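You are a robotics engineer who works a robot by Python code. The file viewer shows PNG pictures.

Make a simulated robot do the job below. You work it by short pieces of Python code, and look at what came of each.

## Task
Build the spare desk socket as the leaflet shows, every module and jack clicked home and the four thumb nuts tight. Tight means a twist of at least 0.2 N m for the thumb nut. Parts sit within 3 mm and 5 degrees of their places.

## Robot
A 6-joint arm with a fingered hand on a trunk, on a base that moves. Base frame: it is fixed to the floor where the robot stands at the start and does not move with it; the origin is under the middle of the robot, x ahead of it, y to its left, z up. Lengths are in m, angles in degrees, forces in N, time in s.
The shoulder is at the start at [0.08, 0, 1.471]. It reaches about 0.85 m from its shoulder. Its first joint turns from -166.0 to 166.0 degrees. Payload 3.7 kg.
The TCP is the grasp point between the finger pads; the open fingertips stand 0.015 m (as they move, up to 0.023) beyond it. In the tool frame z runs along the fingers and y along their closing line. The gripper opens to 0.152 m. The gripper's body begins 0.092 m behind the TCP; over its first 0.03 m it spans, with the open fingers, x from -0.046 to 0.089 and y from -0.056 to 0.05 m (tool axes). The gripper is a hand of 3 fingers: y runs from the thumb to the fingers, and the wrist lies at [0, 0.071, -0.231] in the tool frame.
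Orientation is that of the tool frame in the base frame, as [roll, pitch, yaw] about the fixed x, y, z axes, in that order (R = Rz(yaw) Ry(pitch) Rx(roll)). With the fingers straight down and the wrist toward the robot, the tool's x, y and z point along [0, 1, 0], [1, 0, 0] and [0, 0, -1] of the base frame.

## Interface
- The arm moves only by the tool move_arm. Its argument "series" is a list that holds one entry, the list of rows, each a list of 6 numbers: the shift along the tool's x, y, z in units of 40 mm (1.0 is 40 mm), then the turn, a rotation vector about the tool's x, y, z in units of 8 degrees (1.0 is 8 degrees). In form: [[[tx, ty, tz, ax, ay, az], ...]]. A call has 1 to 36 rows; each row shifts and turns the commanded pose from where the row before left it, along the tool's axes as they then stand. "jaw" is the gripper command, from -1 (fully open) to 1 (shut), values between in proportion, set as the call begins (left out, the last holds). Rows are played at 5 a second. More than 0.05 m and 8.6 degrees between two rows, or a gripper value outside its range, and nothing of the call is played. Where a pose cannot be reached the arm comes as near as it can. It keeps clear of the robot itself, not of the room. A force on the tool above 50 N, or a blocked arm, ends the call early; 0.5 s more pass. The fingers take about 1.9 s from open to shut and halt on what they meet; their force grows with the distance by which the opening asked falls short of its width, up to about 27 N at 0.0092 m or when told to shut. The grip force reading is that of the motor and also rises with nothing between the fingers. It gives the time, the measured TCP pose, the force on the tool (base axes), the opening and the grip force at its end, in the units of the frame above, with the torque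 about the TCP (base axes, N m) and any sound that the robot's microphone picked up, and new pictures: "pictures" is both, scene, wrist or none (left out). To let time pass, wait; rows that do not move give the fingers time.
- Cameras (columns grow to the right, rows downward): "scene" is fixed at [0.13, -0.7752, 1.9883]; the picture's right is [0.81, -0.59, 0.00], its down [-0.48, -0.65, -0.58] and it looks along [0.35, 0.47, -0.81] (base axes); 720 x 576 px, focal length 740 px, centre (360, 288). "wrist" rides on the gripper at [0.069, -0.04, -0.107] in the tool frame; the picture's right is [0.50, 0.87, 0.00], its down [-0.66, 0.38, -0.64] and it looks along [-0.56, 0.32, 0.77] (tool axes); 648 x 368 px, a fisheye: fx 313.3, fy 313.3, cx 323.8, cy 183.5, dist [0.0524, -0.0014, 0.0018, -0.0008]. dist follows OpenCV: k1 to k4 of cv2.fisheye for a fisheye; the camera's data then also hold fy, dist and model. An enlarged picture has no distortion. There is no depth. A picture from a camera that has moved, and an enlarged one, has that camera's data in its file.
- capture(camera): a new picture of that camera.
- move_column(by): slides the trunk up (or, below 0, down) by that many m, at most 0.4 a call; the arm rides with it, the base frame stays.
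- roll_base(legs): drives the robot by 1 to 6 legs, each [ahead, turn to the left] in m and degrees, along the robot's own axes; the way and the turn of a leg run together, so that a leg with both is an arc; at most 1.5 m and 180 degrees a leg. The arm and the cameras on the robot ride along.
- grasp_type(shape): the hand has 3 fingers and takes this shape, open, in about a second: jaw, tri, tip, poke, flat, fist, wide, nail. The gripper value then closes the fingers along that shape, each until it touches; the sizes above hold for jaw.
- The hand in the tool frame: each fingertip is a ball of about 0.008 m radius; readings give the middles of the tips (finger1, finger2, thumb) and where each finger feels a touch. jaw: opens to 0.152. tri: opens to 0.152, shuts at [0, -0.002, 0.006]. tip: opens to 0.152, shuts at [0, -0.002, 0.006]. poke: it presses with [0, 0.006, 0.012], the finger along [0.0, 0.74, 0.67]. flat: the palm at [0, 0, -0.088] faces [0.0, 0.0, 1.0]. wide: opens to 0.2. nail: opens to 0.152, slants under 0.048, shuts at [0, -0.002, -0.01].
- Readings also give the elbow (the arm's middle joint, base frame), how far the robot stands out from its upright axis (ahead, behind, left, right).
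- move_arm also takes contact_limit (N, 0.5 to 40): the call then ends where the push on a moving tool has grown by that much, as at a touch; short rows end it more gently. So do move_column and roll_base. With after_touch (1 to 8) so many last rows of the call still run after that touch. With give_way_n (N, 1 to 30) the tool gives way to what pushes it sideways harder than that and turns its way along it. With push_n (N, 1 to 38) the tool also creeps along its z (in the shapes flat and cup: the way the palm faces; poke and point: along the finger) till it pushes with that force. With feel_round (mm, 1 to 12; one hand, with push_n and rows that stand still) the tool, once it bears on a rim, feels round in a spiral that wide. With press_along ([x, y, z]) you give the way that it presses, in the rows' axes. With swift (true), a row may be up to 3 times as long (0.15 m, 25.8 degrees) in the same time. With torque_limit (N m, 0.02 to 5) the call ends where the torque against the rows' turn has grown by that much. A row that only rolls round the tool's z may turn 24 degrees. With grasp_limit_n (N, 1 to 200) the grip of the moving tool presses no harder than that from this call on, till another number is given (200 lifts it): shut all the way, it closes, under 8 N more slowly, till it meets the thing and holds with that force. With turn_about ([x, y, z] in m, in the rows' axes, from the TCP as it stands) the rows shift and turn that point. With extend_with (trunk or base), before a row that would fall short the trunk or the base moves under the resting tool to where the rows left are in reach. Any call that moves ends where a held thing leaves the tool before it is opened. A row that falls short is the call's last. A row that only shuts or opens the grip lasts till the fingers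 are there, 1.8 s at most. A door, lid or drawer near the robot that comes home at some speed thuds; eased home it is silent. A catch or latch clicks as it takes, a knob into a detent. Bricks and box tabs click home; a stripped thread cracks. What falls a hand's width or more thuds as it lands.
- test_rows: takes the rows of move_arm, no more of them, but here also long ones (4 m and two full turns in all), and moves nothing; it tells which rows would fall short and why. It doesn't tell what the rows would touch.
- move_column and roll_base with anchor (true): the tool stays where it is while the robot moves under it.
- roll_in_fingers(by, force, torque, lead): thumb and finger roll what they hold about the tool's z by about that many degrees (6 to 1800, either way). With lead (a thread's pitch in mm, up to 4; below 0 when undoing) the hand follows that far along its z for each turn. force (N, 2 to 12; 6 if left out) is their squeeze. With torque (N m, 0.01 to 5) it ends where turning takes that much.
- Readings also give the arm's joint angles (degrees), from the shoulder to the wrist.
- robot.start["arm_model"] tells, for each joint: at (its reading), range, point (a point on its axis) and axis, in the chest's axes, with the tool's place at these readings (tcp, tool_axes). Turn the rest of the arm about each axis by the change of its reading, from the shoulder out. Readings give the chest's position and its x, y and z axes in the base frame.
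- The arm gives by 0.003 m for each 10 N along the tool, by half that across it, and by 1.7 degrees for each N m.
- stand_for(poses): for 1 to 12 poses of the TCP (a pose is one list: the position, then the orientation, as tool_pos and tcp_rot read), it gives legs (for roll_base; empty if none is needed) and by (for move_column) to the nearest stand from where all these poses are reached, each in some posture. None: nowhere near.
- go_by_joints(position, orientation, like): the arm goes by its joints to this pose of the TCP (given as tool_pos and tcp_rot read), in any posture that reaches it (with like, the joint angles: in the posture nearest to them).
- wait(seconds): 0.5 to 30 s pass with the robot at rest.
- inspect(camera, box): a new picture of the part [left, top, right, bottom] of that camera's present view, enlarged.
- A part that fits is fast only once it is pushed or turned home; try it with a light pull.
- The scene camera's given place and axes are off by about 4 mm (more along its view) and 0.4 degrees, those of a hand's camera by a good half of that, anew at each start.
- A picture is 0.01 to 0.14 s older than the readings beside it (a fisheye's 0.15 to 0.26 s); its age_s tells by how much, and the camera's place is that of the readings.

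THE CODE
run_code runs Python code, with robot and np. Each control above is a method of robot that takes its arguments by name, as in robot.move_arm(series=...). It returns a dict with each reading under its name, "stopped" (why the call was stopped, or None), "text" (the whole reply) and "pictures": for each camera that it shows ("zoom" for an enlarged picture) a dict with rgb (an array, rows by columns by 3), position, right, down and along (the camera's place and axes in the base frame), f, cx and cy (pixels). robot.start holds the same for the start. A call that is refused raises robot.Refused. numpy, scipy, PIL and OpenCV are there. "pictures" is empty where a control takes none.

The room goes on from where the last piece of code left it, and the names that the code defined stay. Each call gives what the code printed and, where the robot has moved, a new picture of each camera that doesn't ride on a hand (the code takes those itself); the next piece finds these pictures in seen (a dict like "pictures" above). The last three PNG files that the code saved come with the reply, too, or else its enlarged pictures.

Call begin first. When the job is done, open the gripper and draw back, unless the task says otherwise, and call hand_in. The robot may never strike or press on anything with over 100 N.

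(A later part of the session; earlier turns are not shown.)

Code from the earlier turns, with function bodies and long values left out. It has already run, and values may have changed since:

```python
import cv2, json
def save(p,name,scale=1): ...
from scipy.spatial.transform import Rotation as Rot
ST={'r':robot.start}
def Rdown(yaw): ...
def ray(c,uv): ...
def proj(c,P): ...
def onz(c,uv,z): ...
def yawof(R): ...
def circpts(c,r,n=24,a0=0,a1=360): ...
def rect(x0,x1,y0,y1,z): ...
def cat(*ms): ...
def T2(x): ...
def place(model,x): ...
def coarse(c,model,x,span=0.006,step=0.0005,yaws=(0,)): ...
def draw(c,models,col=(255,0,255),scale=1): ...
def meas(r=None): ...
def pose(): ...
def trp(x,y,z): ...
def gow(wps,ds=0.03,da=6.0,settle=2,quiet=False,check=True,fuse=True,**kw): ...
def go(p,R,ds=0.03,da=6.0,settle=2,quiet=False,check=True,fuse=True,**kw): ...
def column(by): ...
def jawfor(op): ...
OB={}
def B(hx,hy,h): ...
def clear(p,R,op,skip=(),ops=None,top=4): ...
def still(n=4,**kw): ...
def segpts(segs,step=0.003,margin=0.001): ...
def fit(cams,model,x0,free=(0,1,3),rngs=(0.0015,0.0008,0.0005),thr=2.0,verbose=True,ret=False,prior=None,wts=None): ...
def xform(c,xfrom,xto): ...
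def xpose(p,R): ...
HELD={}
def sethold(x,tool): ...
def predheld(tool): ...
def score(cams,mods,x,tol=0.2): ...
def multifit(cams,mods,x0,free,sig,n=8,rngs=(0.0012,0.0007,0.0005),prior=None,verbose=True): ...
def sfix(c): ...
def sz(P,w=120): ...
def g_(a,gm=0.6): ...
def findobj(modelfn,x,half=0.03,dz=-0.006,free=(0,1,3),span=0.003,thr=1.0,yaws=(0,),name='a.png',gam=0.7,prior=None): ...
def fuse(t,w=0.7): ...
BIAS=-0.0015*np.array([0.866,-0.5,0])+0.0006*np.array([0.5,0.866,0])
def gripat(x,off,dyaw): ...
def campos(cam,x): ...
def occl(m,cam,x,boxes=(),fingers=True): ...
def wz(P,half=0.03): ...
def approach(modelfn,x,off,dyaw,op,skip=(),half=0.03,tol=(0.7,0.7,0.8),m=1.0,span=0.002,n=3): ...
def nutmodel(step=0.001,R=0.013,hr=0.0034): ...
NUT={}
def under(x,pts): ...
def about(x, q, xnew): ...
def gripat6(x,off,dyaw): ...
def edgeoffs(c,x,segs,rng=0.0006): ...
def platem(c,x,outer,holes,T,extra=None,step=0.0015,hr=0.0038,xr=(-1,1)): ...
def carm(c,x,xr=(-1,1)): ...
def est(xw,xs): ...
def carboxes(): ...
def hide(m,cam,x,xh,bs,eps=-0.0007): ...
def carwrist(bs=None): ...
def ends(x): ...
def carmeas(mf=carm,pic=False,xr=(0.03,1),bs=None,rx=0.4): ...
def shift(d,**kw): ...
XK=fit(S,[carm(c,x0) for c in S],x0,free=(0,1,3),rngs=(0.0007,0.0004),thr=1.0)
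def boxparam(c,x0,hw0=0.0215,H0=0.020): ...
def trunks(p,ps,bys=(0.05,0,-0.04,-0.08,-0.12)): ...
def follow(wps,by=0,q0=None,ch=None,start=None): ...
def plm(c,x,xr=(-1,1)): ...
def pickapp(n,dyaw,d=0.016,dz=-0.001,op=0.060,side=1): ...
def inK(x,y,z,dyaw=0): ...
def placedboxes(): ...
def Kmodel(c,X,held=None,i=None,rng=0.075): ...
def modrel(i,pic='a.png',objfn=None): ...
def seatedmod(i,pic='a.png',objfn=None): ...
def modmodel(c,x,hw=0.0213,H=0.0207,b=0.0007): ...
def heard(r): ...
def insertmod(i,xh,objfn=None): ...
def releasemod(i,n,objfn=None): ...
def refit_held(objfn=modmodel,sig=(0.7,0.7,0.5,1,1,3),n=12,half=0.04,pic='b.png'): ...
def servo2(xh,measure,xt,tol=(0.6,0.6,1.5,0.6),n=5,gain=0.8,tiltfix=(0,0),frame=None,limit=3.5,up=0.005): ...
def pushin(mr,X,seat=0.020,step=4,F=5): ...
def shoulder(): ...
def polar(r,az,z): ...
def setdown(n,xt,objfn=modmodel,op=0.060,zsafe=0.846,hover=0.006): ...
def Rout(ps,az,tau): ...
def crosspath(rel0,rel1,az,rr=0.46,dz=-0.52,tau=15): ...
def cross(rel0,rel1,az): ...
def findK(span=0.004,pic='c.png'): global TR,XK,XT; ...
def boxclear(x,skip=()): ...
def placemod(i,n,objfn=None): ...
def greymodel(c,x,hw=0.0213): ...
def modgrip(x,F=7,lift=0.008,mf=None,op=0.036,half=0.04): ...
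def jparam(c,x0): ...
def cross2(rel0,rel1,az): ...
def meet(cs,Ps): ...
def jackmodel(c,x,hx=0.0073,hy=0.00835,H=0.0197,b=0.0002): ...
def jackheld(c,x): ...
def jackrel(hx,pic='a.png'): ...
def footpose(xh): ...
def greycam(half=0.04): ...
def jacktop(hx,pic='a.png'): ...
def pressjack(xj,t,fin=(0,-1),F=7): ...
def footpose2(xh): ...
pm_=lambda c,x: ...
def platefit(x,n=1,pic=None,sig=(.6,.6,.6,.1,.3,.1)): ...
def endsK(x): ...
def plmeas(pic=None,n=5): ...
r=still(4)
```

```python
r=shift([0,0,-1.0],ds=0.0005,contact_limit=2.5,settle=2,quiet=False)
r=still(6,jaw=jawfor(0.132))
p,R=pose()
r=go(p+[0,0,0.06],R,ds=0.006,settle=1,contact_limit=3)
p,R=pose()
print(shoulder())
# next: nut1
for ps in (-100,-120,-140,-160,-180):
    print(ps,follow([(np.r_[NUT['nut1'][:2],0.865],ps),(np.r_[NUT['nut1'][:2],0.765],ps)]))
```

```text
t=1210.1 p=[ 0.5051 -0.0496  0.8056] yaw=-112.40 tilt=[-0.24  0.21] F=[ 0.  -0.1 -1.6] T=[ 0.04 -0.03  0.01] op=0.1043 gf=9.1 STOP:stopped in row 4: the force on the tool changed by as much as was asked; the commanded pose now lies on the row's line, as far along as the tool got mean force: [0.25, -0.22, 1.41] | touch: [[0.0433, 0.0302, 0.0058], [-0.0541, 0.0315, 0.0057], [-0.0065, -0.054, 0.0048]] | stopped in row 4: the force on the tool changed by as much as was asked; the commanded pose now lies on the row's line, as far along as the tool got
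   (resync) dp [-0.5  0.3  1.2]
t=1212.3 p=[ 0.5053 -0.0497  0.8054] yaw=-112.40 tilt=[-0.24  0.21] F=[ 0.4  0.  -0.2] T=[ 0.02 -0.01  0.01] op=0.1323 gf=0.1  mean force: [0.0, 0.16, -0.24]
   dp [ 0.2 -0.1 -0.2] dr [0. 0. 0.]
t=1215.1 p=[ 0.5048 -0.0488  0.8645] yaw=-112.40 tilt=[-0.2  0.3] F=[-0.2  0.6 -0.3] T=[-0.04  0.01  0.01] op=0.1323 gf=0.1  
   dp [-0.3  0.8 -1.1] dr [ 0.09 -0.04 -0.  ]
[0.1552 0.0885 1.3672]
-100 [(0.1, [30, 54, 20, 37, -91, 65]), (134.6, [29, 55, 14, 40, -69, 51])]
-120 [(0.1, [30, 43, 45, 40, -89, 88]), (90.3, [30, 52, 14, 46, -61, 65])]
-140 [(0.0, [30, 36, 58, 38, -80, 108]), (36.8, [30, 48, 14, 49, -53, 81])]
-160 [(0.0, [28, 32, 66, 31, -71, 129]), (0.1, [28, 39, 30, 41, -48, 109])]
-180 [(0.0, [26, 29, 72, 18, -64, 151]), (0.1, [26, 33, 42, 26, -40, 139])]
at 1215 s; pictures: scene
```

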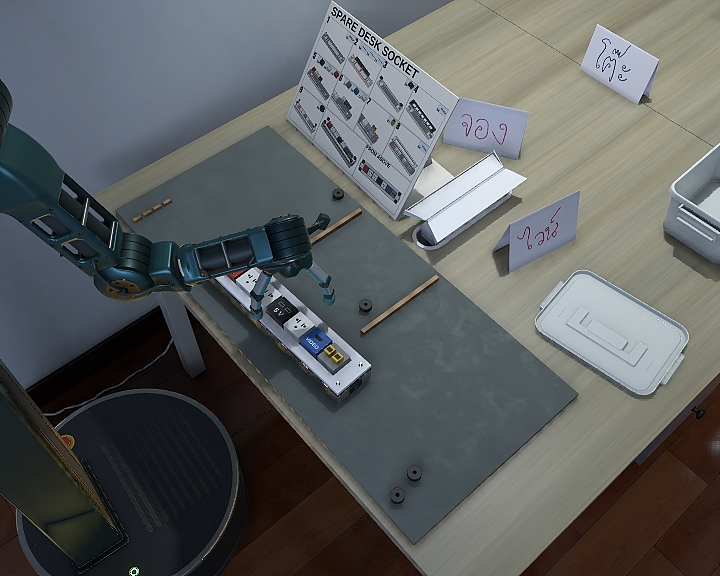

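```python
for k in ['tray','plate','red','w1','w2','black','w3','blue','grey','jack1','jack2']: OB.pop(k,None)
def setasm():
    OB['asm']=(XK,[((-0.1995,-0.0418,-0.034),(0.1995,0.0418,0.008))])
    OB['mods']=(XK,[((-0.1653,-0.0213,0),(0.1653,0.0213,0.020)),((0.125,-0.009,0),(0.163,0.009,0.031))])
setasm()
for k,v in OB.items(): print(k,np.round(v[0],4),v[1])
c=sfix(robot.capture(camera='scene')['pictures']['scene']) if True else None
for uv in [(287,119),(400,220)]: print('bottom',onz(c,np.array(uv,float),0.758))
a=onz(c,np.array((287.,119)),0.758);b=onz(c,np.array((400.,220)),0.758);d=(b-a)/np.linalg.norm(b-a)
for P,uv in ((a,(335,1)),(b,(459,98))):
    o,dd=ray(c,np.array(uv,float));s=((P-o)@d)/(dd@d);print('top',o+dd*s)
z=sz(trp(0.185,0,0.04),60);save(z,'a.png')
```

```text
nut1 [ 0.6368 -0.1126  0.7732 -1.4157] [((-0.0125, -0.0125, -0.013), (0.0125, 0.0125, 0))]
rail1 [0.672 0.092 0.771 4.4  ] [((-0.105, -0.005, -0.01), (0.105, 0.005, 0))]
rail2 [ 0.692 -0.147  0.771  4.4  ] [((-0.105, -0.005, -0.01), (0.105, 0.005, 0))]
nut3 [ 0.4953 -0.4434  0.7725 10.6258] [((-0.012, -0.012, -0.012), (0.012, 0.012, 0))]
nut4 [ 0.4477 -0.454   0.7725 29.0217] [((-0.012, -0.012, -0.012), (0.012, 0.012, 0))]
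nut2 [ 0.7678  0.1641  0.7732 15.8126] [((-0.0125, -0.0125, -0.013), (0.0125, 0.0125, 0))]
comb1 [0.4134 0.3656 0.77   3.937 ] [((np.float64(-0.05055903574808103), -0.006, -0.011), (np.float64(0.05055903574808103), 0.006, 0))]
comb2 [0.42  0.195 0.77  4.4  ] [((-0.055, -0.008, -0.011), (0.055, 0.008, 0))]
asm [  0.4856  -0.0499   0.7943 -82.6616   0.       0.    ] [((-0.1995, -0.0418, -0.034), (0.1995, 0.0418, 0.008))]
mods [  0.4856  -0.0499   0.7943 -82.6616   0.       0.    ] [((-0.1653, -0.0213, 0), (0.1653, 0.0213, 0.02)), ((0.125, -0.009, 0), (0.163, 0.009, 0.031))]
bottom [0.8172 0.448  0.758 ]
bottom [0.8372 0.0298 0.758 ]
top [0.9735 0.4554 1.0139]
top [0.9739 0.0363 1.022 ]
at 1215 s; pictures: a.png
```

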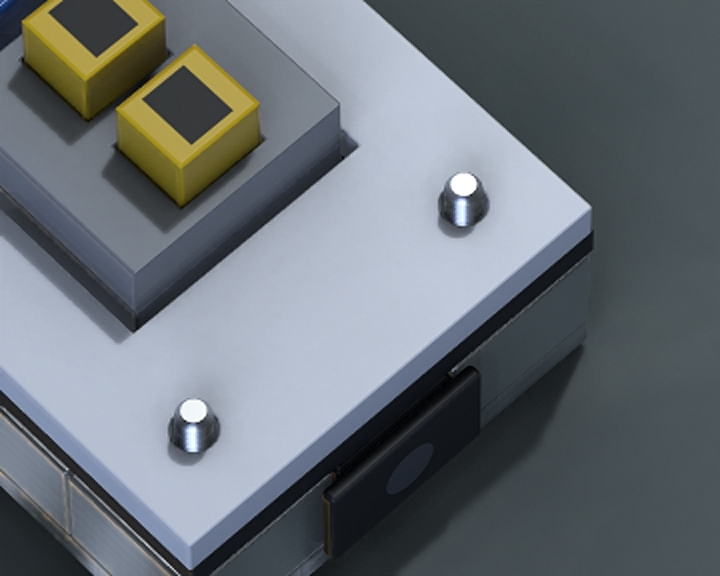

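```python
OB['leaf']=(np.array([0.830,0.24,0.758,2.7,0,29.]),[((0,-0.215,0),(0.004,0.215,0.31))])
def nutm(c,x): return occl(nutmodel(),c,x)
x=NUT['nut1'].copy();dy=-165
g,Rg=gripat(x,(0,0,0.0035),dy);print(BIAS,yawof(Rg))
print(clear(g,Rg,0.031))
p,R=pose()
print(follow([(np.r_[p[:2],0.875],yawof(R)),(np.r_[g[:2],0.895],yawof(Rg))]))
r=gow([(np.r_[p[:2],0.875],R),(np.r_[g[:2],0.895],Rg)],ds=0.02,da=6,settle=1,jaw=jawfor(0.05),grasp_limit_n=6)
column(-0.035)
print(follow([(g,yawof(Rg))]))
r=go(g+[0,0,0.035],Rg,ds=0.012,settle=3)
x,t=findobj(nutm,x,half=0.025,dz=-0.004,yaws=(-10,-5,0,5,10,15))
```

```text
[-0.001   0.0013  0.    ] -166.4156872553564
[(-0.5, 'nut1', 'f2'), (1.8, 'rail2', 'f1'), (56.9, 'asm', 'f2'), (75.9, 'mods', 'f2')]
[(0.0, [32, 15, 95, 43, -112, 96]), (0.0, [28, 30, 75, 26, -75, 139])]
t=1217.7 p=[ 0.637  -0.1128  0.8965] yaw=-166.30 tilt=[0.07 0.12] F=[0.5 0.8 0.2] T=[0.01 0.01 0.  ] op=0.0506 gf=0.0  
   dp [ 1.7 -0.9  1.5] dr [ 0.12 -0.07  0.12]
t=1218.7 p=[ 0.6356 -0.1115  0.8616] yaw=-166.10 tilt=[ 0.24 -0.15] F=[-0.3  0.2  0.1] T=[ 0.02 -0.02  0.01] op=0.0508 gf=0.0  
[(0.0, [28, 31, 55, 30, -58, 129])]
t=1220.4 p=[ 0.6347 -0.1115  0.8121] yaw=-166.60 tilt=[ 0.12 -0.07] F=[-0.3 -0.7 -0.6] T=[-0.01 -0.02 -0.02] op=0.0504 gf=0.1  mean force: [0.2, -0.08, -0.25]
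   dp [-0.6  0.4  0.4] dr [-0.07 -0.12 -0.18]
fit [ 0.6349 -0.1113  0.7732 -0.3981  0.      0.    ] n [76] med 0.11 mm inl 0.86
TCP in object frame [-0.5   0.04 39.03] yaw diff 193.78
at 1220 s; pictures: scene, a.png
```

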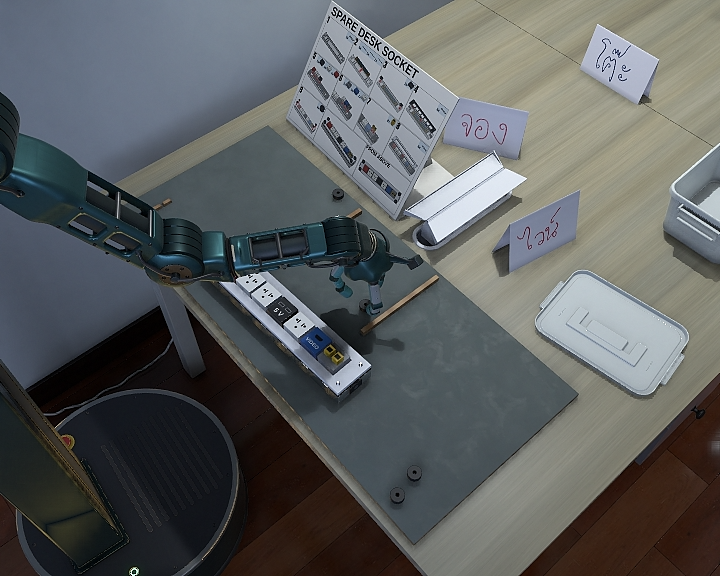

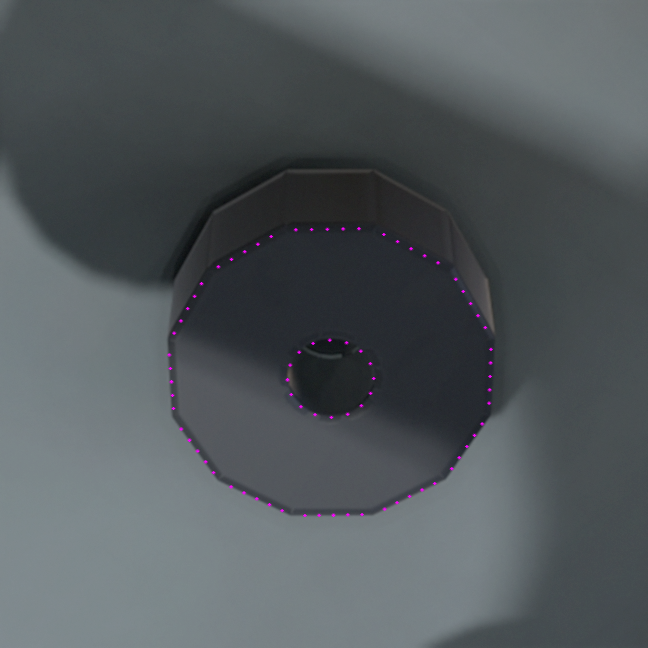

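```python
c=wz(x[:3]-[0,0,0.004],0.022)
o,R=T2(x);cp=campos(c,x);print('cam in nut frame',cp*1000)
im=g_(c['rgb'],0.5)
# profile along the line toward the camera, projected on the nut-top plane
u=np.r_[cp[:2],0]/np.linalg.norm(cp[:2]);ss=np.arange(-0.016,0.0145,0.0001)
v=np.array([-u[1],u[0],0])
from scipy.ndimage import map_coordinates
g=c['rgb'].astype(float).mean(2)
def prof(Ps): 
    U=proj(c,Ps@R.T+o);return map_coordinates(g,[U[:,1]-.5,U[:,0]-.5],order=1)
ss=np.arange(-0.015,0.024,0.0002)
pr=np.mean([prof(ss[:,None]*u+v*k) for k in (-0.001,0,0.001)],0)
print(' '.join('%.1f:%d'%(s*1000,p_) for s,p_ in zip(ss,pr)))
save(im,'a.png')
```

```text
cam in nut frame [ 55.1217 -57.4078 145.6858]
-15.0:93 -14.8:93 -14.6:92 -14.4:93 -14.2:93 -14.0:92 -13.8:92 -13.6:90 -13.4:89 -13.2:89 -13.0:89 -12.8:88 -12.6:66 -12.4:40 -12.2:36 -12.0:42 -11.8:51 -11.6:54 -11.4:53 -11.2:53 -11.0:53 -10.8:54 -10.6:54 -10.4:54 -10.2:53 -10.0:53 -9.8:54 -9.6:54 -9.4:54 -9.2:54 -9.0:54 -8.8:54 -8.6:53 -8.4:54 -8.2:54 -8.0:54 -7.8:54 -7.6:54 -7.4:54 -7.2:54 -7.0:54 -6.8:53 -6.6:54 -6.4:54 -6.2:54 -6.0:54 -5.8:54 -5.6:55 -5.4:54 -5.2:54 -5.0:52 -4.8:52 -4.6:51 -4.4:50 -4.2:49 -4.0:50 -3.8:46 -3.6:43 -3.4:40 -3.2:28 -3.0:16 -2.8:14 -2.6:15 -2.4:14 -2.2:14 -2.0:14 -1.8:14 -1.6:15 -1.4:14 -1.2:14 -1.0:13 -0.8:14 -0.6:15 -0.4:14 -0.2:14 0.0:15 0.2:14 0.4:14 0.6:14 0.8:14 1.0:14 1.2:14 1.4:14 1.6:14 1.8:18 2.0:25 2.2:17 2.4:9 2.6:10 2.8:9 3.0:9 3.2:9 3.4:13 3.6:19 3.8:19 4.0:19 4.2:21 4.4:20 4.6:20 4.8:20 5.0:20 5.2:20 5.4:20 5.6:20 5.8:20 6.0:20 6.2:20 6.4:20 6.6:20 6.8:19 7.0:20 7.2:20 7.4:20 7.6:20 7.8:20 8.0:20 8.2:20 8.4:20 8.6:20 8.8:20 9.0:20 9.2:20 9.4:20 9.6:19 9.8:19 10.0:20 10.2:21 10.4:20 10.6:20 10.8:20 11.0:20 11.2:19 11.4:19 11.6:19 11.8:19 12.0:19 12.2:18 12.4:15 12.6:15 12.8:14 13.0:13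 13.2:16 13.4:17 13.6:17 13.8:17 14.0:17 14.2:17 14.4:16 14.6:17 14.8:17 15.0:16 15.2:16 15.4:16 15.6:16 15.8:16 16.0:16 16.2:16 16.4:15 16.6:15 16.8:15 17.0:29 17.2:26 17.4:14 17.6:15 17.8:15 18.0:18 18.2:22 18.4:25 18.6:27 18.8:28 19.0:29 19.2:30 19.4:31 19.6:31 19.8:32 20.0:33 20.2:34 20.4:34 20.6:35 20.8:35 21.0:35 21.2:35 21.4:36 21.6:35 21.8:36 22.0:36 22.2:35 22.4:36 22.6:35 22.8:36 23.0:37 23.2:37 23.4:37 23.6:37 23.8:37
at 1220 s; pictures: a.png
```

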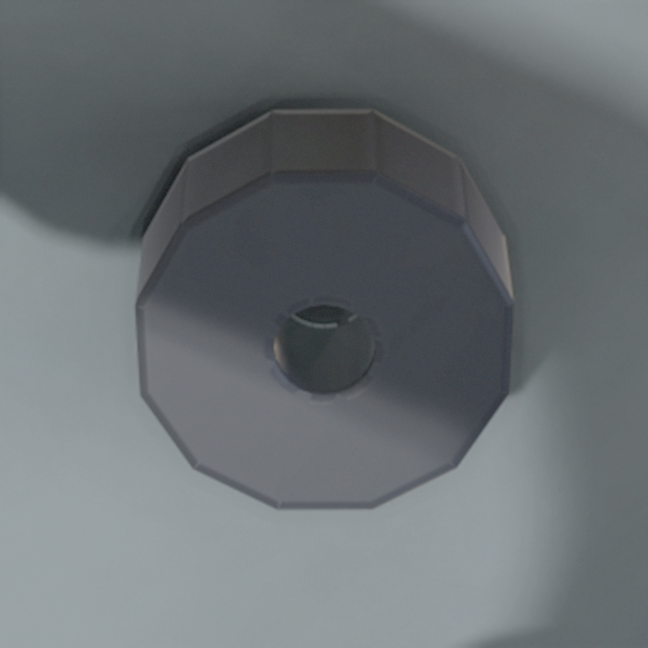

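```python
def nutm(c,x,H=0.012):
    cp=campos(c,x);a=np.radians(np.arange(13)*30);V=np.stack([np.cos(a),np.sin(a),0*a],1)*0.0131;segs=[]
    for i in range(12):
        n=(V[i]+V[i+1]);n/=np.linalg.norm(n);s=(cp-(V[i]+V[i+1])/2)@n/np.linalg.norm(cp)
        if s>0.08: segs.append((V[i]+[0,0,-H+0.0004],V[i+1]+[0,0,-H+0.0004]))
        if s<0.02: segs.append((V[i]+[0,0,-0.0004],V[i+1]+[0,0,-0.0004]))
    return occl(cat(segpts(segs,0.0007),circpts((0,0,-0.0003),0.0033,20)),c,x)
x,t=findobj(nutm,x,half=0.025,dz=-0.004,free=(0,1,2,3),span=0.001)
x[2]=0.7722
x,t=findobj(nutm,x,half=0.025,dz=-0.004,span=0.001);fuse(t)
OB['nut1']=(x[:4],B(0.0093,0.0093,0.012))
x,t=approach(nutm,x,(0,0,0.006),-165,0.031,skip=('nut1',),half=0.025,m=0.5)
print(ST['r']['fingertips'])
```

```text
fit [ 0.6346 -0.1111  0.773  -1.0015  0.      0.    ] n [104] med 0.06 mm inl 0.98
TCP in object frame [-0.23 -0.22 39.28] yaw diff 194.38
fit [ 0.6343 -0.1108  0.7722 -1.0027  0.      0.    ] n [104] med 0.07 mm inl 0.97
TCP in object frame [ 0.06 -0.53 40.03] yaw diff 194.38
clear [(4.2, 'rail2', 'f1'), (54.8, 'asm', 'f2'), (73.4, 'mods', 'f2')]
fit [ 0.6351 -0.111   0.7722 -1.2362  0.      0.    ] n [89] med 0.05 mm inl 0.97
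TCP in object frame [-1.67  0.52 23.96] yaw diff 195.07
t=1223.6 p=[ 0.6333 -0.1108  0.7792] yaw=-166.10 tilt=[ 0.22 -0.05] F=[-0.2  0.6 -0.4] T=[0.   0.   0.02] op=0.0295 gf=0.1  mean force: [0.38, 0.07, 0.34]
   dp [-0.3 -0.5  1. ] dr [-0.05 -0.22  0.14]
fit [ 0.6339 -0.1115  0.7722 -1.2307  0.      0.    ] n [103] med 0.12 mm inl 0.93
TCP in object frame [-0.73  0.9   5.89] yaw diff 195.12
grip err [ 0.76  0.27 -0.11]
t=1224.6 p=[ 0.6334 -0.1118  0.7783] yaw=-166.10 tilt=[ 0.12 -0.07] F=[ 0.5 -0.5  0.8] T=[-0.04 -0.02  0.02] op=0.0295 gf=0.1  mean force: [-0.18, -0.03, -0.17]
   dp [ 1.  -1.   0.1] dr [-0.07 -0.12  0.13]
fit [ 0.6346 -0.1112  0.7722 -1.0747  0.      0.    ] n [104] med 0.10 mm inl 0.98
TCP in object frame [-1.59  0.13  5.45] yaw diff 194.97
grip err [-0.1  -0.51 -0.55]
[[0.0205, 0.0126, 0.0055], [-0.0204, 0.0118, 0.0056], [0.0004, -0.0244, 0.0059]]
at 1225 s; pictures: scene, a.png
```

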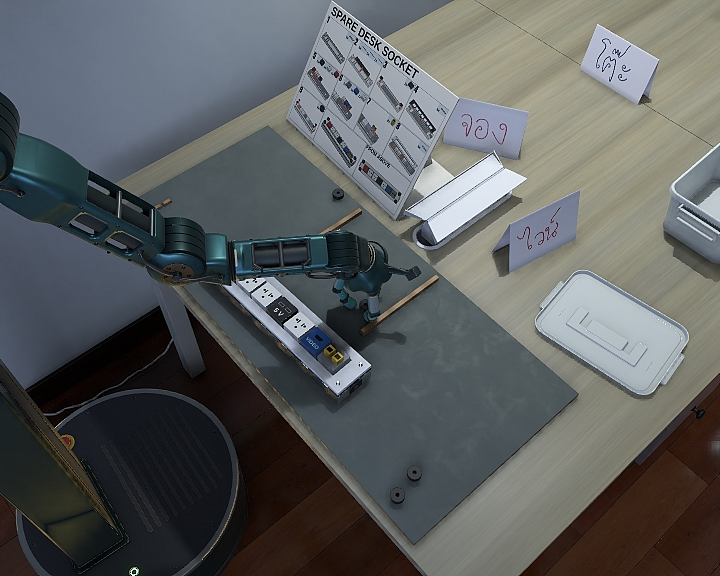

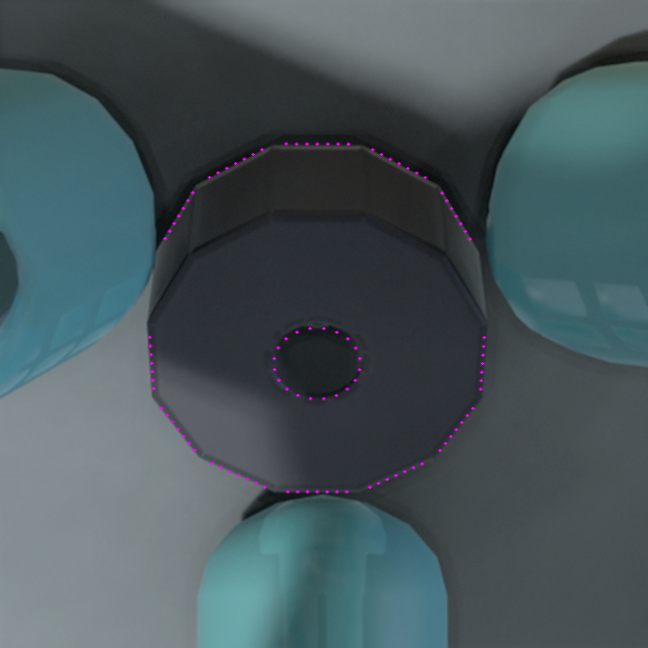

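```python
r=shift([0,0,-4],ds=0.0005,contact_limit=2.0,settle=2,quiet=False)
r=still(4)
x,t=findobj(nutm,x,half=0.025,dz=-0.004,span=0.001,name=None)
```

```text
t=1226.3 p=[ 0.6326 -0.1109  0.7759] yaw=-166.10 tilt=[ 0.12 -0.07] F=[ 0.3 -0.1  0.9] T=[-0.03 -0.02  0.01] op=0.0295 gf=0.0 STOP:stopped in row 6: the force on the tool changed by as much as was asked; the commanded pose now lies on the row's line, as far along as the tool got stopped in row 6: the force on the tool changed by as much as was asked; the commanded pose now lies on the row's line, as far along as the tool got
   (resync) dp [-0.4  0.1  2.3]
t=1227.2 p=[ 0.6326 -0.1109  0.7759] yaw=-166.10 tilt=[ 0.12 -0.07] F=[ 0.   0.4 -0.1] T=[-0.02 -0.01 -0.04] op=0.0295 gf=0.0  mean force: [-0.09, 0.0, 0.14]
   dp [0. 0. 0.] dr [0. 0. 0.]
fit [ 0.6343 -0.1107  0.7722 -0.4106  0.      0.    ] n [103] med 0.10 mm inl 1.00
TCP in object frame [-2.11  0.42  3.76] yaw diff 194.30
at 1227 s; pictures: scene, 1477_zoom.png
```

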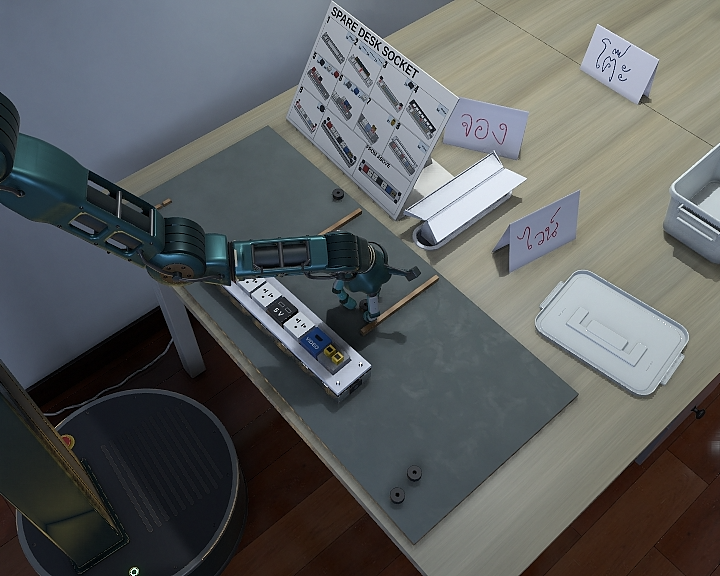

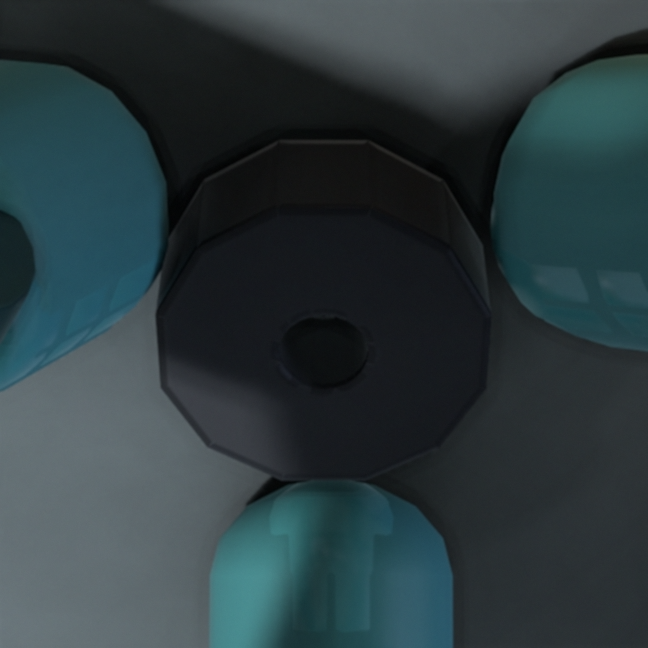

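```python
r=still(8,jaw=1.0,grasp_limit_n=6)
r=still(3)
x,t=findobj(nutm,x,half=0.025,dz=-0.004,span=0.002,name=None)
sethold(x,t)
r=shift([0,0,20],ds=0.003,settle=3,quiet=False)
def nutheld(pic='a.png',n=6):
    c=wz(predheld(meas())[:3]-[0,0,0.004],0.025);x=predheld(c['tool'])
    x=multifit([c],[nutm(c,x)],x,(0,1,2,3,4,5),(0.5,0.5,0.5,3,1,1),n=n,prior=(3,3,1,30,4,4));sethold(x,c['tool'])
    if pic: save(draw(dict(c,rgb=g_(c['rgb'],0.6)),place(nutm(c,x),x)),pic)
    print('nut in tool',np.round(HELD['p']*1000,2),'axis',np.round(np.degrees(HELD['R'][:2,2]),2))
    return x
x=nutheld()
print(ST['r']['fingertips'])
```

```text
t=1229.2 p=[ 0.6326 -0.1109  0.7759] yaw=-166.10 tilt=[ 0.12 -0.07] F=[0.1 0.3 0.7] T=[-0.01  0.02  0.01] op=0.0213 gf=3.8  mean force: [-0.03, -0.13, 0.73] | touch: [[0.012, 0.0067, 0.0073], [-0.0083, 0.005, 0.0058], [0.0013, -0.0129, 0.0065]]
   dp [0. 0. 0.] dr [0. 0. 0.]
t=1230.3 p=[ 0.6326 -0.111   0.7761] yaw=-166.10 tilt=[ 0.12 -0.07] F=[ 0.6 -0.8  0.6] T=[ 0.04 -0.01  0.04] op=0.0212 gf=4.6  mean force: [0.06, -0.05, 0.38] | touch: [[0.0118, 0.006, 0.0068], [-0.009, 0.0054, 0.0068], [0.0008, -0.0127, 0.0051]]
   dp [ 0.  -0.1  0.2] dr [0. 0. 0.]
fit [ 0.6331 -0.1103  0.7722 -0.5469  0.      0.    ] n [82] med 0.09 mm inl 0.94
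TCP in object frame [-0.9  -0.07  3.94] yaw diff 194.44
t=1232.8 p=[ 0.6335 -0.1116  0.7953] yaw=-166.10 tilt=[ 0.12 -0.07] F=[ 0.6 -0.3 -0.3] T=[ 0.   -0.01  0.  ] op=0.0207 gf=6.0  mean force: [0.1, -0.12, -0.05] | touch: [[0.0122, 0.0052, 0.0057], [-0.0092, 0.0055, 0.0064], [0.0012, -0.013, 0.0057]]
   dp [ 0.9 -0.7 -0.6] dr [0. 0. 0.]
fit [ 0.6336 -0.1105  0.7902 -1.521   1.2769  0.5791] n [79] med 0.06 mm inl 0.90
nut in tool [-0.46 -0.43  4.89] axis [ 1.49 -0.32]
[[0.0152, 0.0088, 0.0061], [-0.0145, 0.0092, 0.0067], [0.0008, -0.0188, 0.0061]]
at 1233 s; pictures: scene, a.png
```

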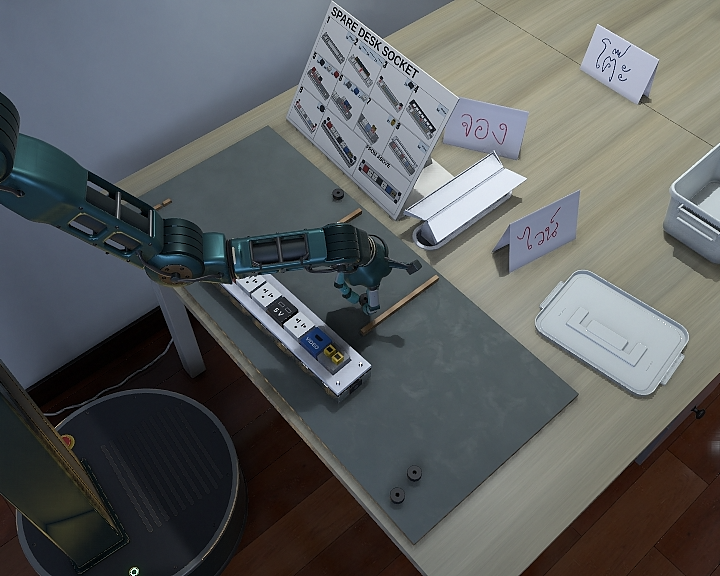

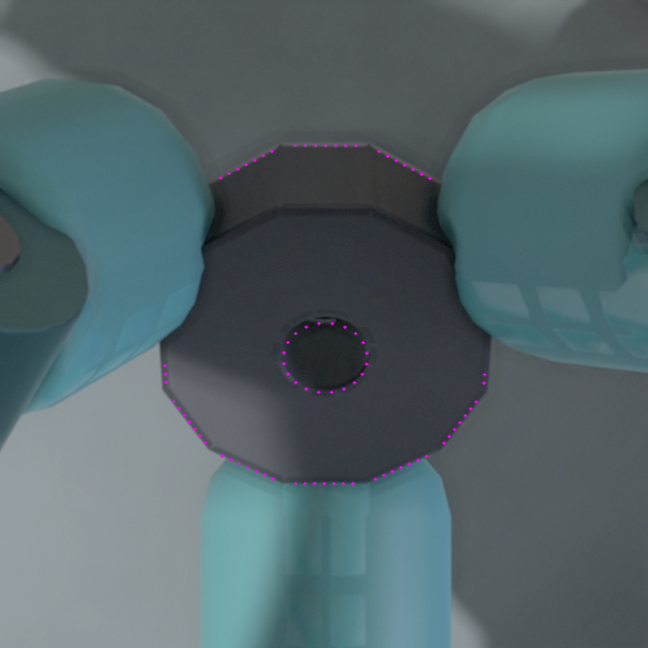

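```python
OB.pop('nut1',None)
HELD['p']=np.array([0.0002,-0.0007,0.0041])
STUD={'A':(-0.1855,0.028),'B':(-0.1855,-0.028),'C':(0.1855,0.028),'D':(0.1855,-0.028)}
def studxy(n): return inK(STUD[n][0],STUD[n][1]-0.0005,0.015)[:3]
n='C';Rs=Rdown(-116.7);S0=studxy(n)
pf=S0+[0,0,0.005]-Rs@HELD['p']
print(clear(pf,Rs,0.028));print([ (d,clear(pf,Rdown(-116.7+d),0.028)[0]) for d in (-40,-30,-20,-10,10,20,30,40)])
p,R=pose();ph=pf+[0,0,0.031]
print(follow([(np.r_[p[:2],0.86],yawof(R)),(np.r_[ph[:2],0.86],-116.7),(pf,-116.7),(pf,-160)]))
r=gow([(np.r_[p[:2],0.86],R),(np.r_[ph[:2],0.86],Rs)],ds=0.015,da=5,settle=1,quiet=True)
r=go(ph,Rs,ds=0.004,settle=3,contact_limit=3)
w=wz(S0+[0,0,0.008],0.04);s=sz(S0+[0,0,0.015],80)
save(np.hstack([draw(dict(w,rgb=g_(w['rgb'],0.8)),[S0,S0-[0,0,0.007]])[:576],draw(s,[S0,S0-[0,0,0.007]])]),'a.png')
```

```text
[(2.1, 'asm', 'f2'), (10.2, 'mods', 'th'), (69.6, 'rail2', 'th'), (174.7, 'nut3', 'f1')]
[(-40, (-7.6, 'mods', 'f2')), (-30, (-3.9, 'mods', 'f2')), (-20, (0.5, 'mods', 'f2')), (-10, (2.1, 'asm', 'f2')), (10, (2.1, 'asm', 'f2')), (20, (2.1, 'asm', 'f2')), (30, (-0.9, 'mods', 'th')), (40, (-5.0, 'mods', 'th'))]
[(0.0, [28, 30, 75, 26, -75, 138]), (0.0, [47, 42, 53, 39, -107, 77]), (0.0, [47, 44, 40, 37, -98, 70]), (0.0, [47, 30, 66, 37, -80, 111])]
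t=1238.4 p=[ 0.5345 -0.2306  0.8512] yaw=-116.40 tilt=[-0.18 -0.13] F=[-0.6  0.1  0.9] T=[-0.03  0.03  0.04] op=0.0195 gf=6.0  mean force: [-0.01, 0.03, -0.19] | touch: [[0.013, 0.0051, 0.0067], [-0.0102, 0.0051, 0.006], [0.0016, -0.0133, 0.0056]]
   dp [-1.5  0.3  1.8] dr [-0.13  0.18  0.3 ]
at 1238 s; pictures: scene, a.png
```

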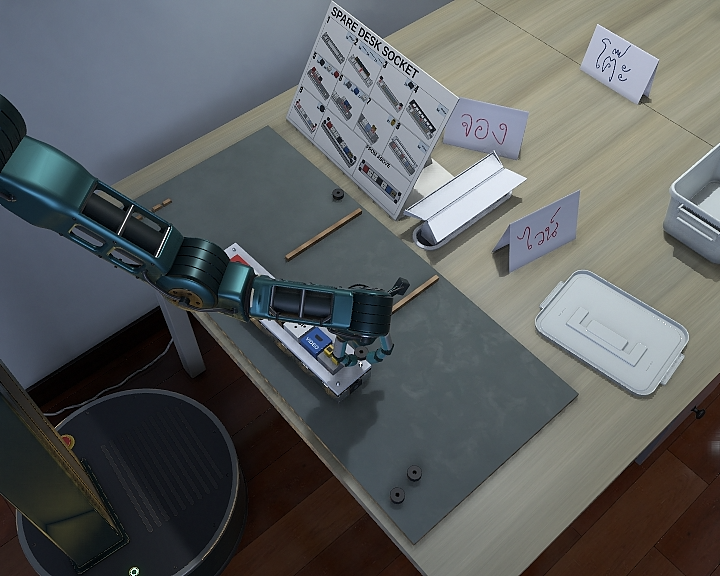

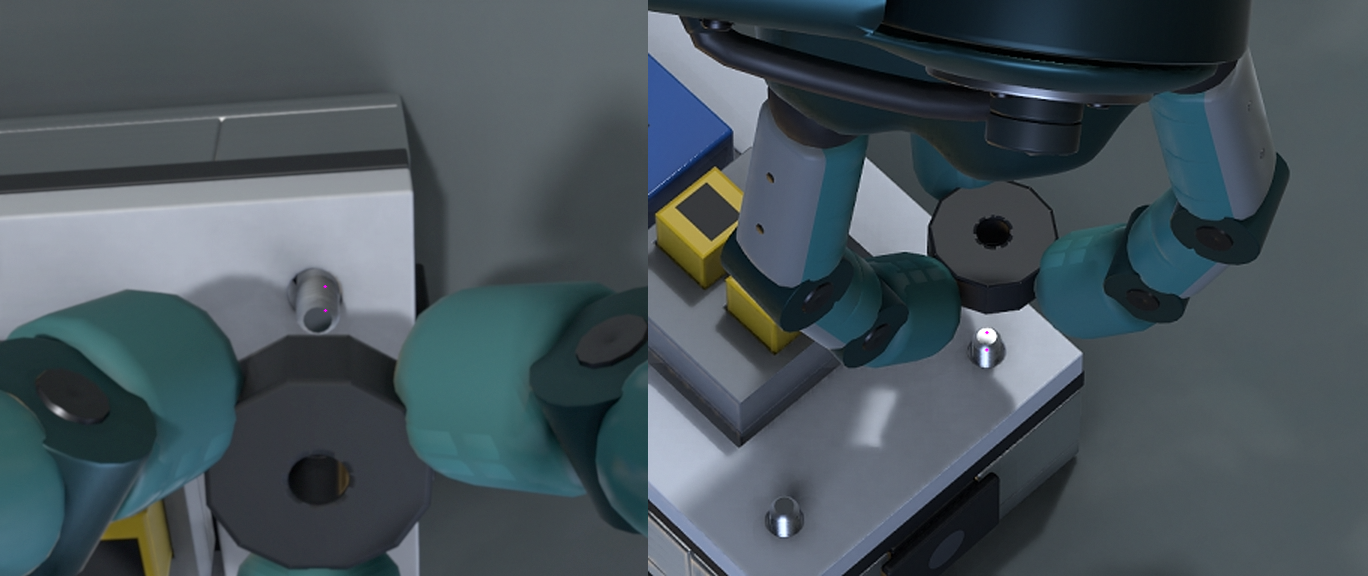

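```python
ZS=0.0145
def studm(c,x):
    # origin at the stud's top centre
    cp=campos(c,x);a=np.degrees(np.arctan2(cp[1],cp[0]));v=np.array([-cp[1],cp[0],0]);v/=np.linalg.norm(v)
    m=cat(circpts((0,0,0),0.0018,24),segpts([(v*s*0.003+[0,0,-0.003],v*s*0.003+[0,0,-0.0065]) for s in (-1,1)],0.0005,0.0002))
    return m
def plcorner(c,X,n):
    sx,sy=np.sign(STUD[n]);m=plm(c,X,(0.168,1) if sx>0 else (-1,-0.168));return m
def studw(n,pic=None,hid=True):
    S=studxy(n);S[2]=XK[2]+ZS;c=wz(S-[0,0,0.003],0.04)
    X=inK(0,-0.0005,0.008);m=plcorner(c,X,n)
    if hid: m=hide(m,c,X,predheld(c['tool']),[((-.014,-.014,-.012),(.014,.014,0))],eps=0)
    X0=X.copy();X=coarse(c,m,X,0.003,0.0003);X=fit([c],m,X,free=(0,1),rngs=(0.0008,0.0005),thr=1.0,verbose=False)
    x=np.r_[S+X[:3]-X0[:3],XK[3],0,0];xpl=x.copy()
    c2=wz(x[:3]-[0,0,0.003],0.012)
    c2=xform(c2,xpose(*c2['tool']),xpose(*c['tool']))
    x=coarse(c2,studm(c2,x),x,0.0012,0.0001);x=fit([c2],studm(c2,x),x,free=(0,1),rngs=(0.0005,0.0003),thr=1.0,verbose=False)
    print('wrist: plate shift',np.round(T2(XK)[1].T@(xpl[:3]-S)*1000,2),'stud shift',np.round(T2(XK)[1].T@(x[:3]-S)*1000,2))
    if pic: save(np.hstack([draw(dict(c,rgb=g_(c['rgb'],0.8)),place(m,X)),draw(dict(c2,rgb=g_(c2['rgb'],0.8)),place(studm(c2,x),x))]),pic)
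    return x[:3],c['tool']
def nutheld(pic=None,n=4,z=0.0041):
    c=wz(predheld(meas())[:3]-[0,0,0.004],0.025);x=predheld(c['tool'])
    x=coarse(c,nutm(c,x),x,0.0012,0.0002,yaws=(-6,-3,0,3,6))
    x=multifit([c],[nutm(c,x)],x,(0,1,2,3,4,5),(0.3,0.3,0.1,2,1,1),n=n,prior=(3,3,0.15,30,3,3));sethold(x,c['tool'])
    if pic: save(draw(dict(c,rgb=g_(c['rgb'],0.6)),place(nutm(c,x),x)),pic)
    print('nut in tool',np.round(HELD['p']*1000,2),'axis',np.round(np.degrees(HELD['R'][:2,2]),2))
    return x
def nuts_scene(x,pic=None):
    c=sz(x[:3]-[0,0,0.01],60);m=nutm(c,x)
    c['tool']=meas();c['tips']=ST['r']['fingertips'];m=nutm(c,x)
    x=coarse(c,m,x,0.003,0.0002);x=fit([c],m,x,free=(0,1),rngs=(0.0006,0.0004),thr=1.0)
    return x,c,m
xn=nutheld()
Sw,t=studw('C','a.png')
xn=predheld(t);print('wrist nut-stud',np.round(T2(XK)[1].T@(xn[:3]-Sw)*1000,2))
xs,c,m=nuts_scene(xn)
S=studxy('C');S[2]=XK[2]+ZS;x=np.r_[S,0,0,0];x=coarse(c,studm(c,x),x,0.0012,0.0001);x=fit([c],studm(c,x),x,free=(0,1),rngs=(0.0005,0.0003),thr=1.0)
print('scene stud shift',np.round(T2(XK)[1].T@(x[:3]-S)*1000,2),'nut-stud',np.round(T2(XK)[1].T@(xs[:3]-x[:3])*1000,2))
save(draw(c,[place(m,xs),place(studm(c,x),x)],scale=1.5),'b.png')
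```

```text
fit [ 0.5346 -0.2295  0.8461 48.1437  2.1997  2.9015] n [81] med 0.06 mm inl 0.99
nut in tool [ 0.23 -0.92  4.13] axis [ 2.82 -2.08]
wrist: plate shift [-1.52 -0.88  0.  ] stud shift [-1.03 -1.65  0.  ]
wrist nut-stud [-0.09 -0.2  37.3 ]
fit [ 0.538  -0.2293  0.8461 48.1437  2.2011  2.9004] n [52] med 0.14 mm inl 0.85
fit [ 0.5363 -0.2306  0.8088  0.      0.      0.    ] n [32] med 0.09 mm inl 1.00
scene stud shift [ 0.24 -0.26  0.  ] nut-stud [-1.09  1.79 37.3 ]
at 1238 s; pictures: a.png, b.png
```

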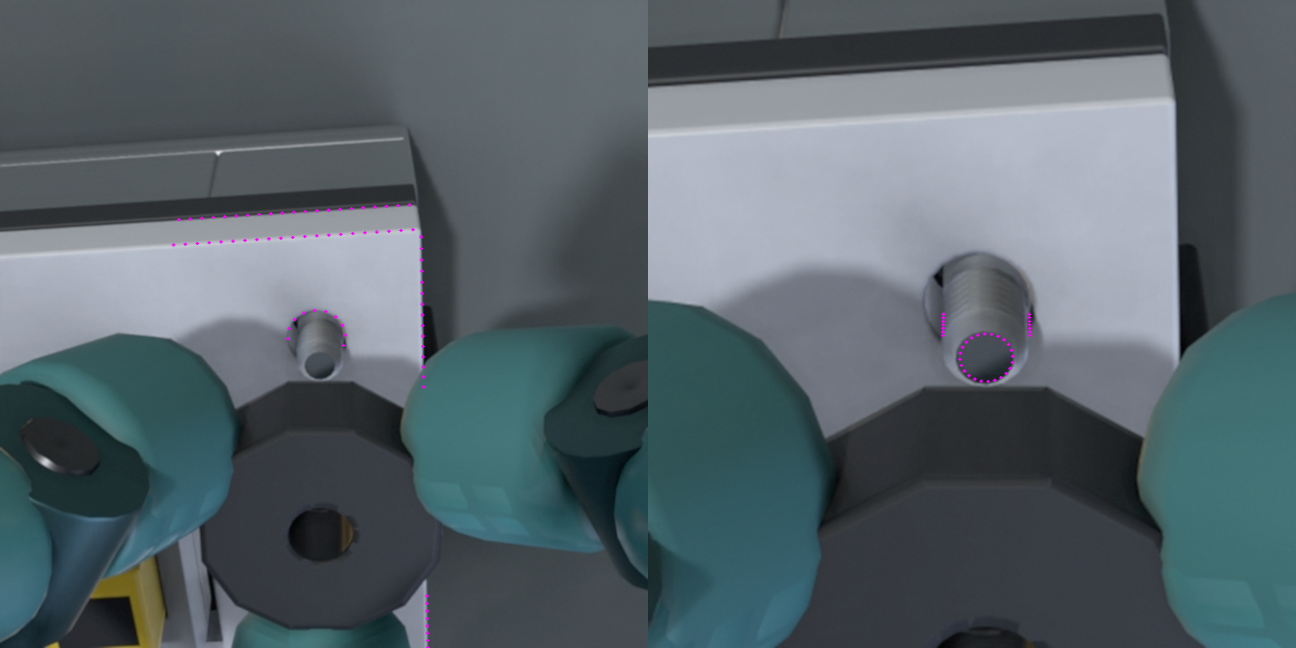

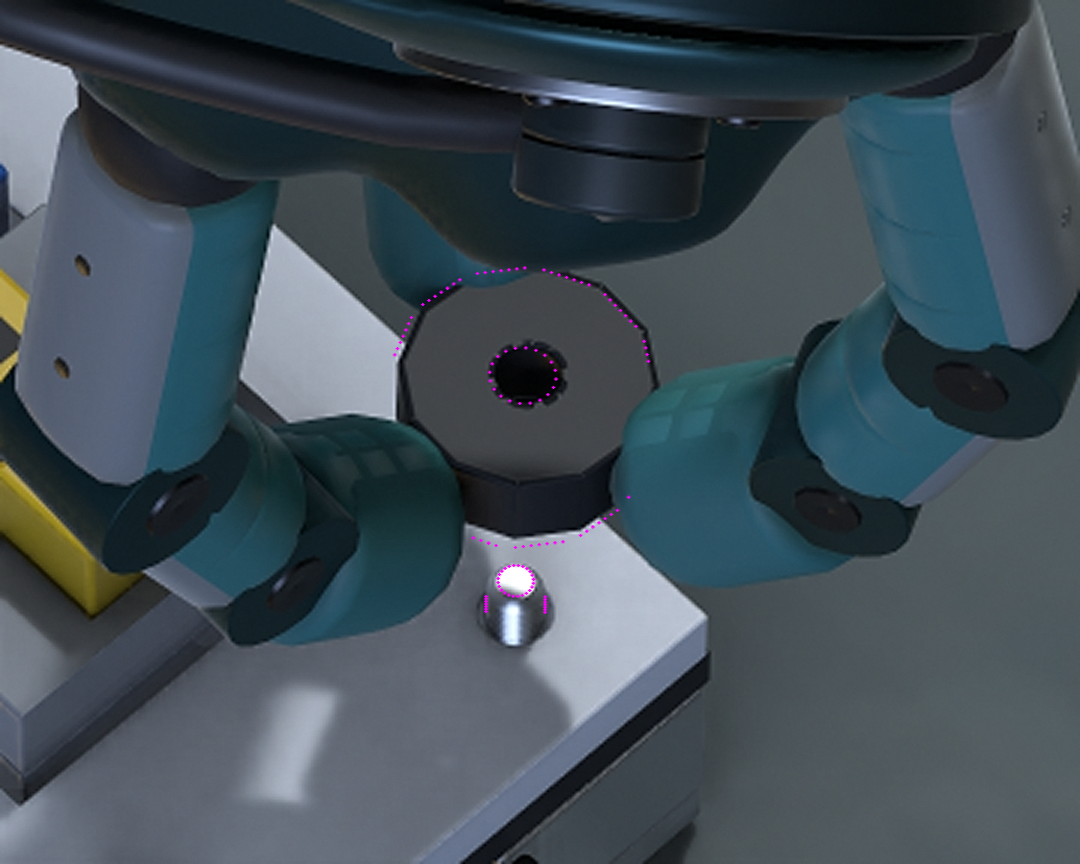

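```python
cw=wz(xn[:3]-[0,0,0.004],0.025);x0=predheld(cw['tool']);x0[4:]=0
for H in (0.010,0.0105,0.011,0.0115,0.012):
    xw=multifit([cw],[nutm(cw,x0,H)],x0,(0,1,3,4,5),(0.3,0.3,2,1,1),n=5,verbose=False)
    x1=x0.copy();x1=coarse(c,nutm(c,x1,H),x1,0.004,0.0002)
    xs=multifit([c],[nutm(c,x1,H)],x1,(0,1,3,4,5),(0.3,0.3,2,1,1),n=5,verbose=False)
    print(H,'wrist n',np.round(np.degrees(T2(xw)[1][:2,2]),1),'%.0f'%score([cw],[nutm(cw,x0,H)],xw,0.1),'scene n',np.round(np.degrees(T2(xs)[1][:2,2]),1),'%.0f'%score([c],[nutm(c,x1,H)],xs,0.1),np.round(T2(XK)[1].T@(xs[:3]-x[:3])*1000,2),np.round(T2(XK)[1].T@(xw[:3]-Sw)*1000,2))
c2=wz(Sw-[0,0,0.003],0.008);g=c2['rgb'].astype(float).mean(2)
u=c2['position']-Sw;u[2]=0;u/=np.linalg.norm(u);zs=np.arange(-0.009,0,0.00005)
pr=0
for a in (-25,-12,0,12,25):
    uu=Rot.from_euler('z',a,degrees=True).apply(u);U=proj(c2,Sw+uu*0.003+zs[:,None]*np.array([0,0,1.]));pr=pr+map_coordinates(g,[U[:,1]-.5,U[:,0]-.5],order=1)/5
print(np.round(pr[::2]).astype(int).tolist())
im=c2['rgb'].astype(float);im=np.clip((im-cv2.GaussianBlur(im,(0,0),12))*5+128,0,255).astype(np.uint8)
save(np.hstack([c2['rgb'],im]),'a.png')
```

```text
0.01 wrist n [3.8 0.6] 41 scene n [0.1 4.1] 40 [-0.8   2.08 37.3 ] [-0.06 -0.16 37.3 ]
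0.0105 wrist n [3.9 0.5] 40 scene n [2.5 1. ] 46 [-0.83  2.35 37.3 ] [-0.04 -0.1  37.3 ]
0.011 wrist n [3.8 0.4] 39 scene n [4.7 9.5] 43 [-1.28  2.6  37.3 ] [-0.04 -0.05 37.3 ]
0.0115 wrist n [3.7 0.5] 57 scene n [10.2 -1.1] 38 [-0.96  3.24 37.3 ] [-0.04 -0.09 37.3 ]
0.012 wrist n [3.8 0.6] 56 scene n [-3.2 -6.1] 22 [-0.81  2.29 37.3 ] [-0.07 -0.2  37.3 ]
[89, 87, 86, 85, 85, 84, 83, 82, 81, 81, 80, 80, 80, 81, 80, 80, 78, 77, 75, 74, 74, 74, 74, 75, 76, 76, 77, 78, 78, 78, 78, 78, 77, 77, 77, 77, 77, 78, 79, 79, 78, 78, 77, 77, 77, 77, 77, 78, 78, 78, 78, 78, 77, 77, 76, 77, 77, 78, 78, 79, 78, 78, 78, 78, 78, 79, 80, 80, 81, 81, 82, 82, 82, 82, 83, 85, 87, 89, 89, 89, 89, 88, 86, 86, 85, 84, 84, 83, 83, 82]
at 1238 s; pictures: a.png
```

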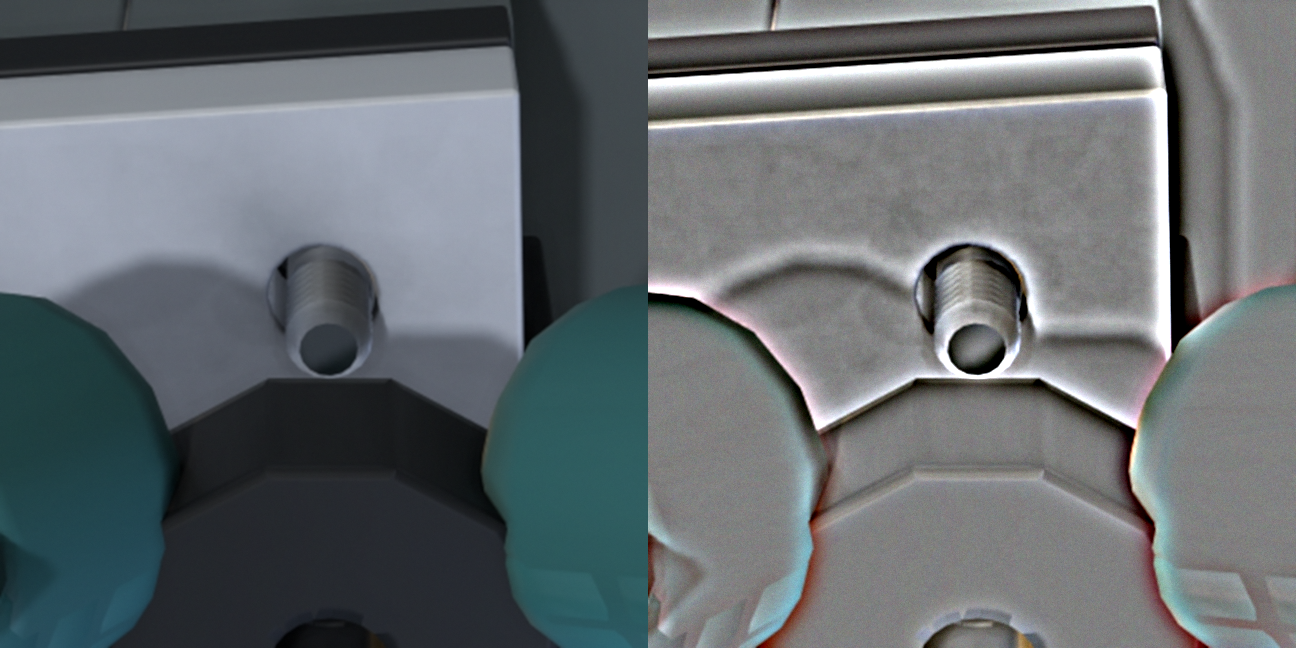

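```python
for H in (0.0115,0.012):
    xw=multifit([cw],[nutm(cw,x0,H)],x0,(0,1,2,3,4,5),(0.3,0.3,0.7,2,1,1),n=10,verbose=False);tp,tR=cw['tool']
    print(H,np.round(tR.T@(xw[:3]-tp)*1000,2),np.round(np.degrees(T2(xw)[1][:2,2]),1))
print(ST['r']['fingertips'])
c=wz(inK(0.13,0,0.01)[:3],0.1)
X=inK(0,-0.0005,0.008)
def asmm(c,X):
    m=platem(c,X,(-0.1995,0.1995,-0.0418,0.0418),[],0.008,xr=(0.02,1))
    cp=campos(c,X);ms=[m]
    for i in (4,5,6):
        x0=(i-3)*0.048;ms.append(segpts(rect(x0-0.0209,x0+0.0209,-0.0209,0.0209,0.0118),0.0015,0.002))
    m=occl(cat(*ms),c,X,[((-0.1645,-0.0205,0),(0.1645,0.0205,0.011)),((0.123,-0.009,0.012),(0.165,0.009,0.023))])
    return hide(m,c,X,predheld(c['tool']),[((-.014,-.014,-.012),(.014,.014,0))],eps=0)
m=asmm(c,X);X[:3]+=T2(XK)[1]@[-0.0015,-0.001,0]
X2=multifit([c],[m],X,(0,1,2,3),(0.6,0.6,1.0,0.1),n=12)
print(np.round(endsK(X2),2))
save(draw(dict(c,rgb=g_(c['rgb'],0.8)),place(m,X2),scale=1.5),'a.png')
```

```text
0.0115 [ 0.65 -1.17  3.44] [3.  0.7]
0.012 [ 0.18 -0.87  4.22] [3.8 0.6]
[[0.0156, 0.0092, 0.0073], [-0.0145, 0.0092, 0.0067], [0.0008, -0.0188, 0.0061]]
fit [  0.4846  -0.0486   0.8034 -82.6424   0.       0.    ] n [414] med 0.05 mm inl 0.93
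[[-1.4  -0.9   9.11]
 [-1.4  -0.77  9.11]]
at 1238 s; pictures: a.png
```

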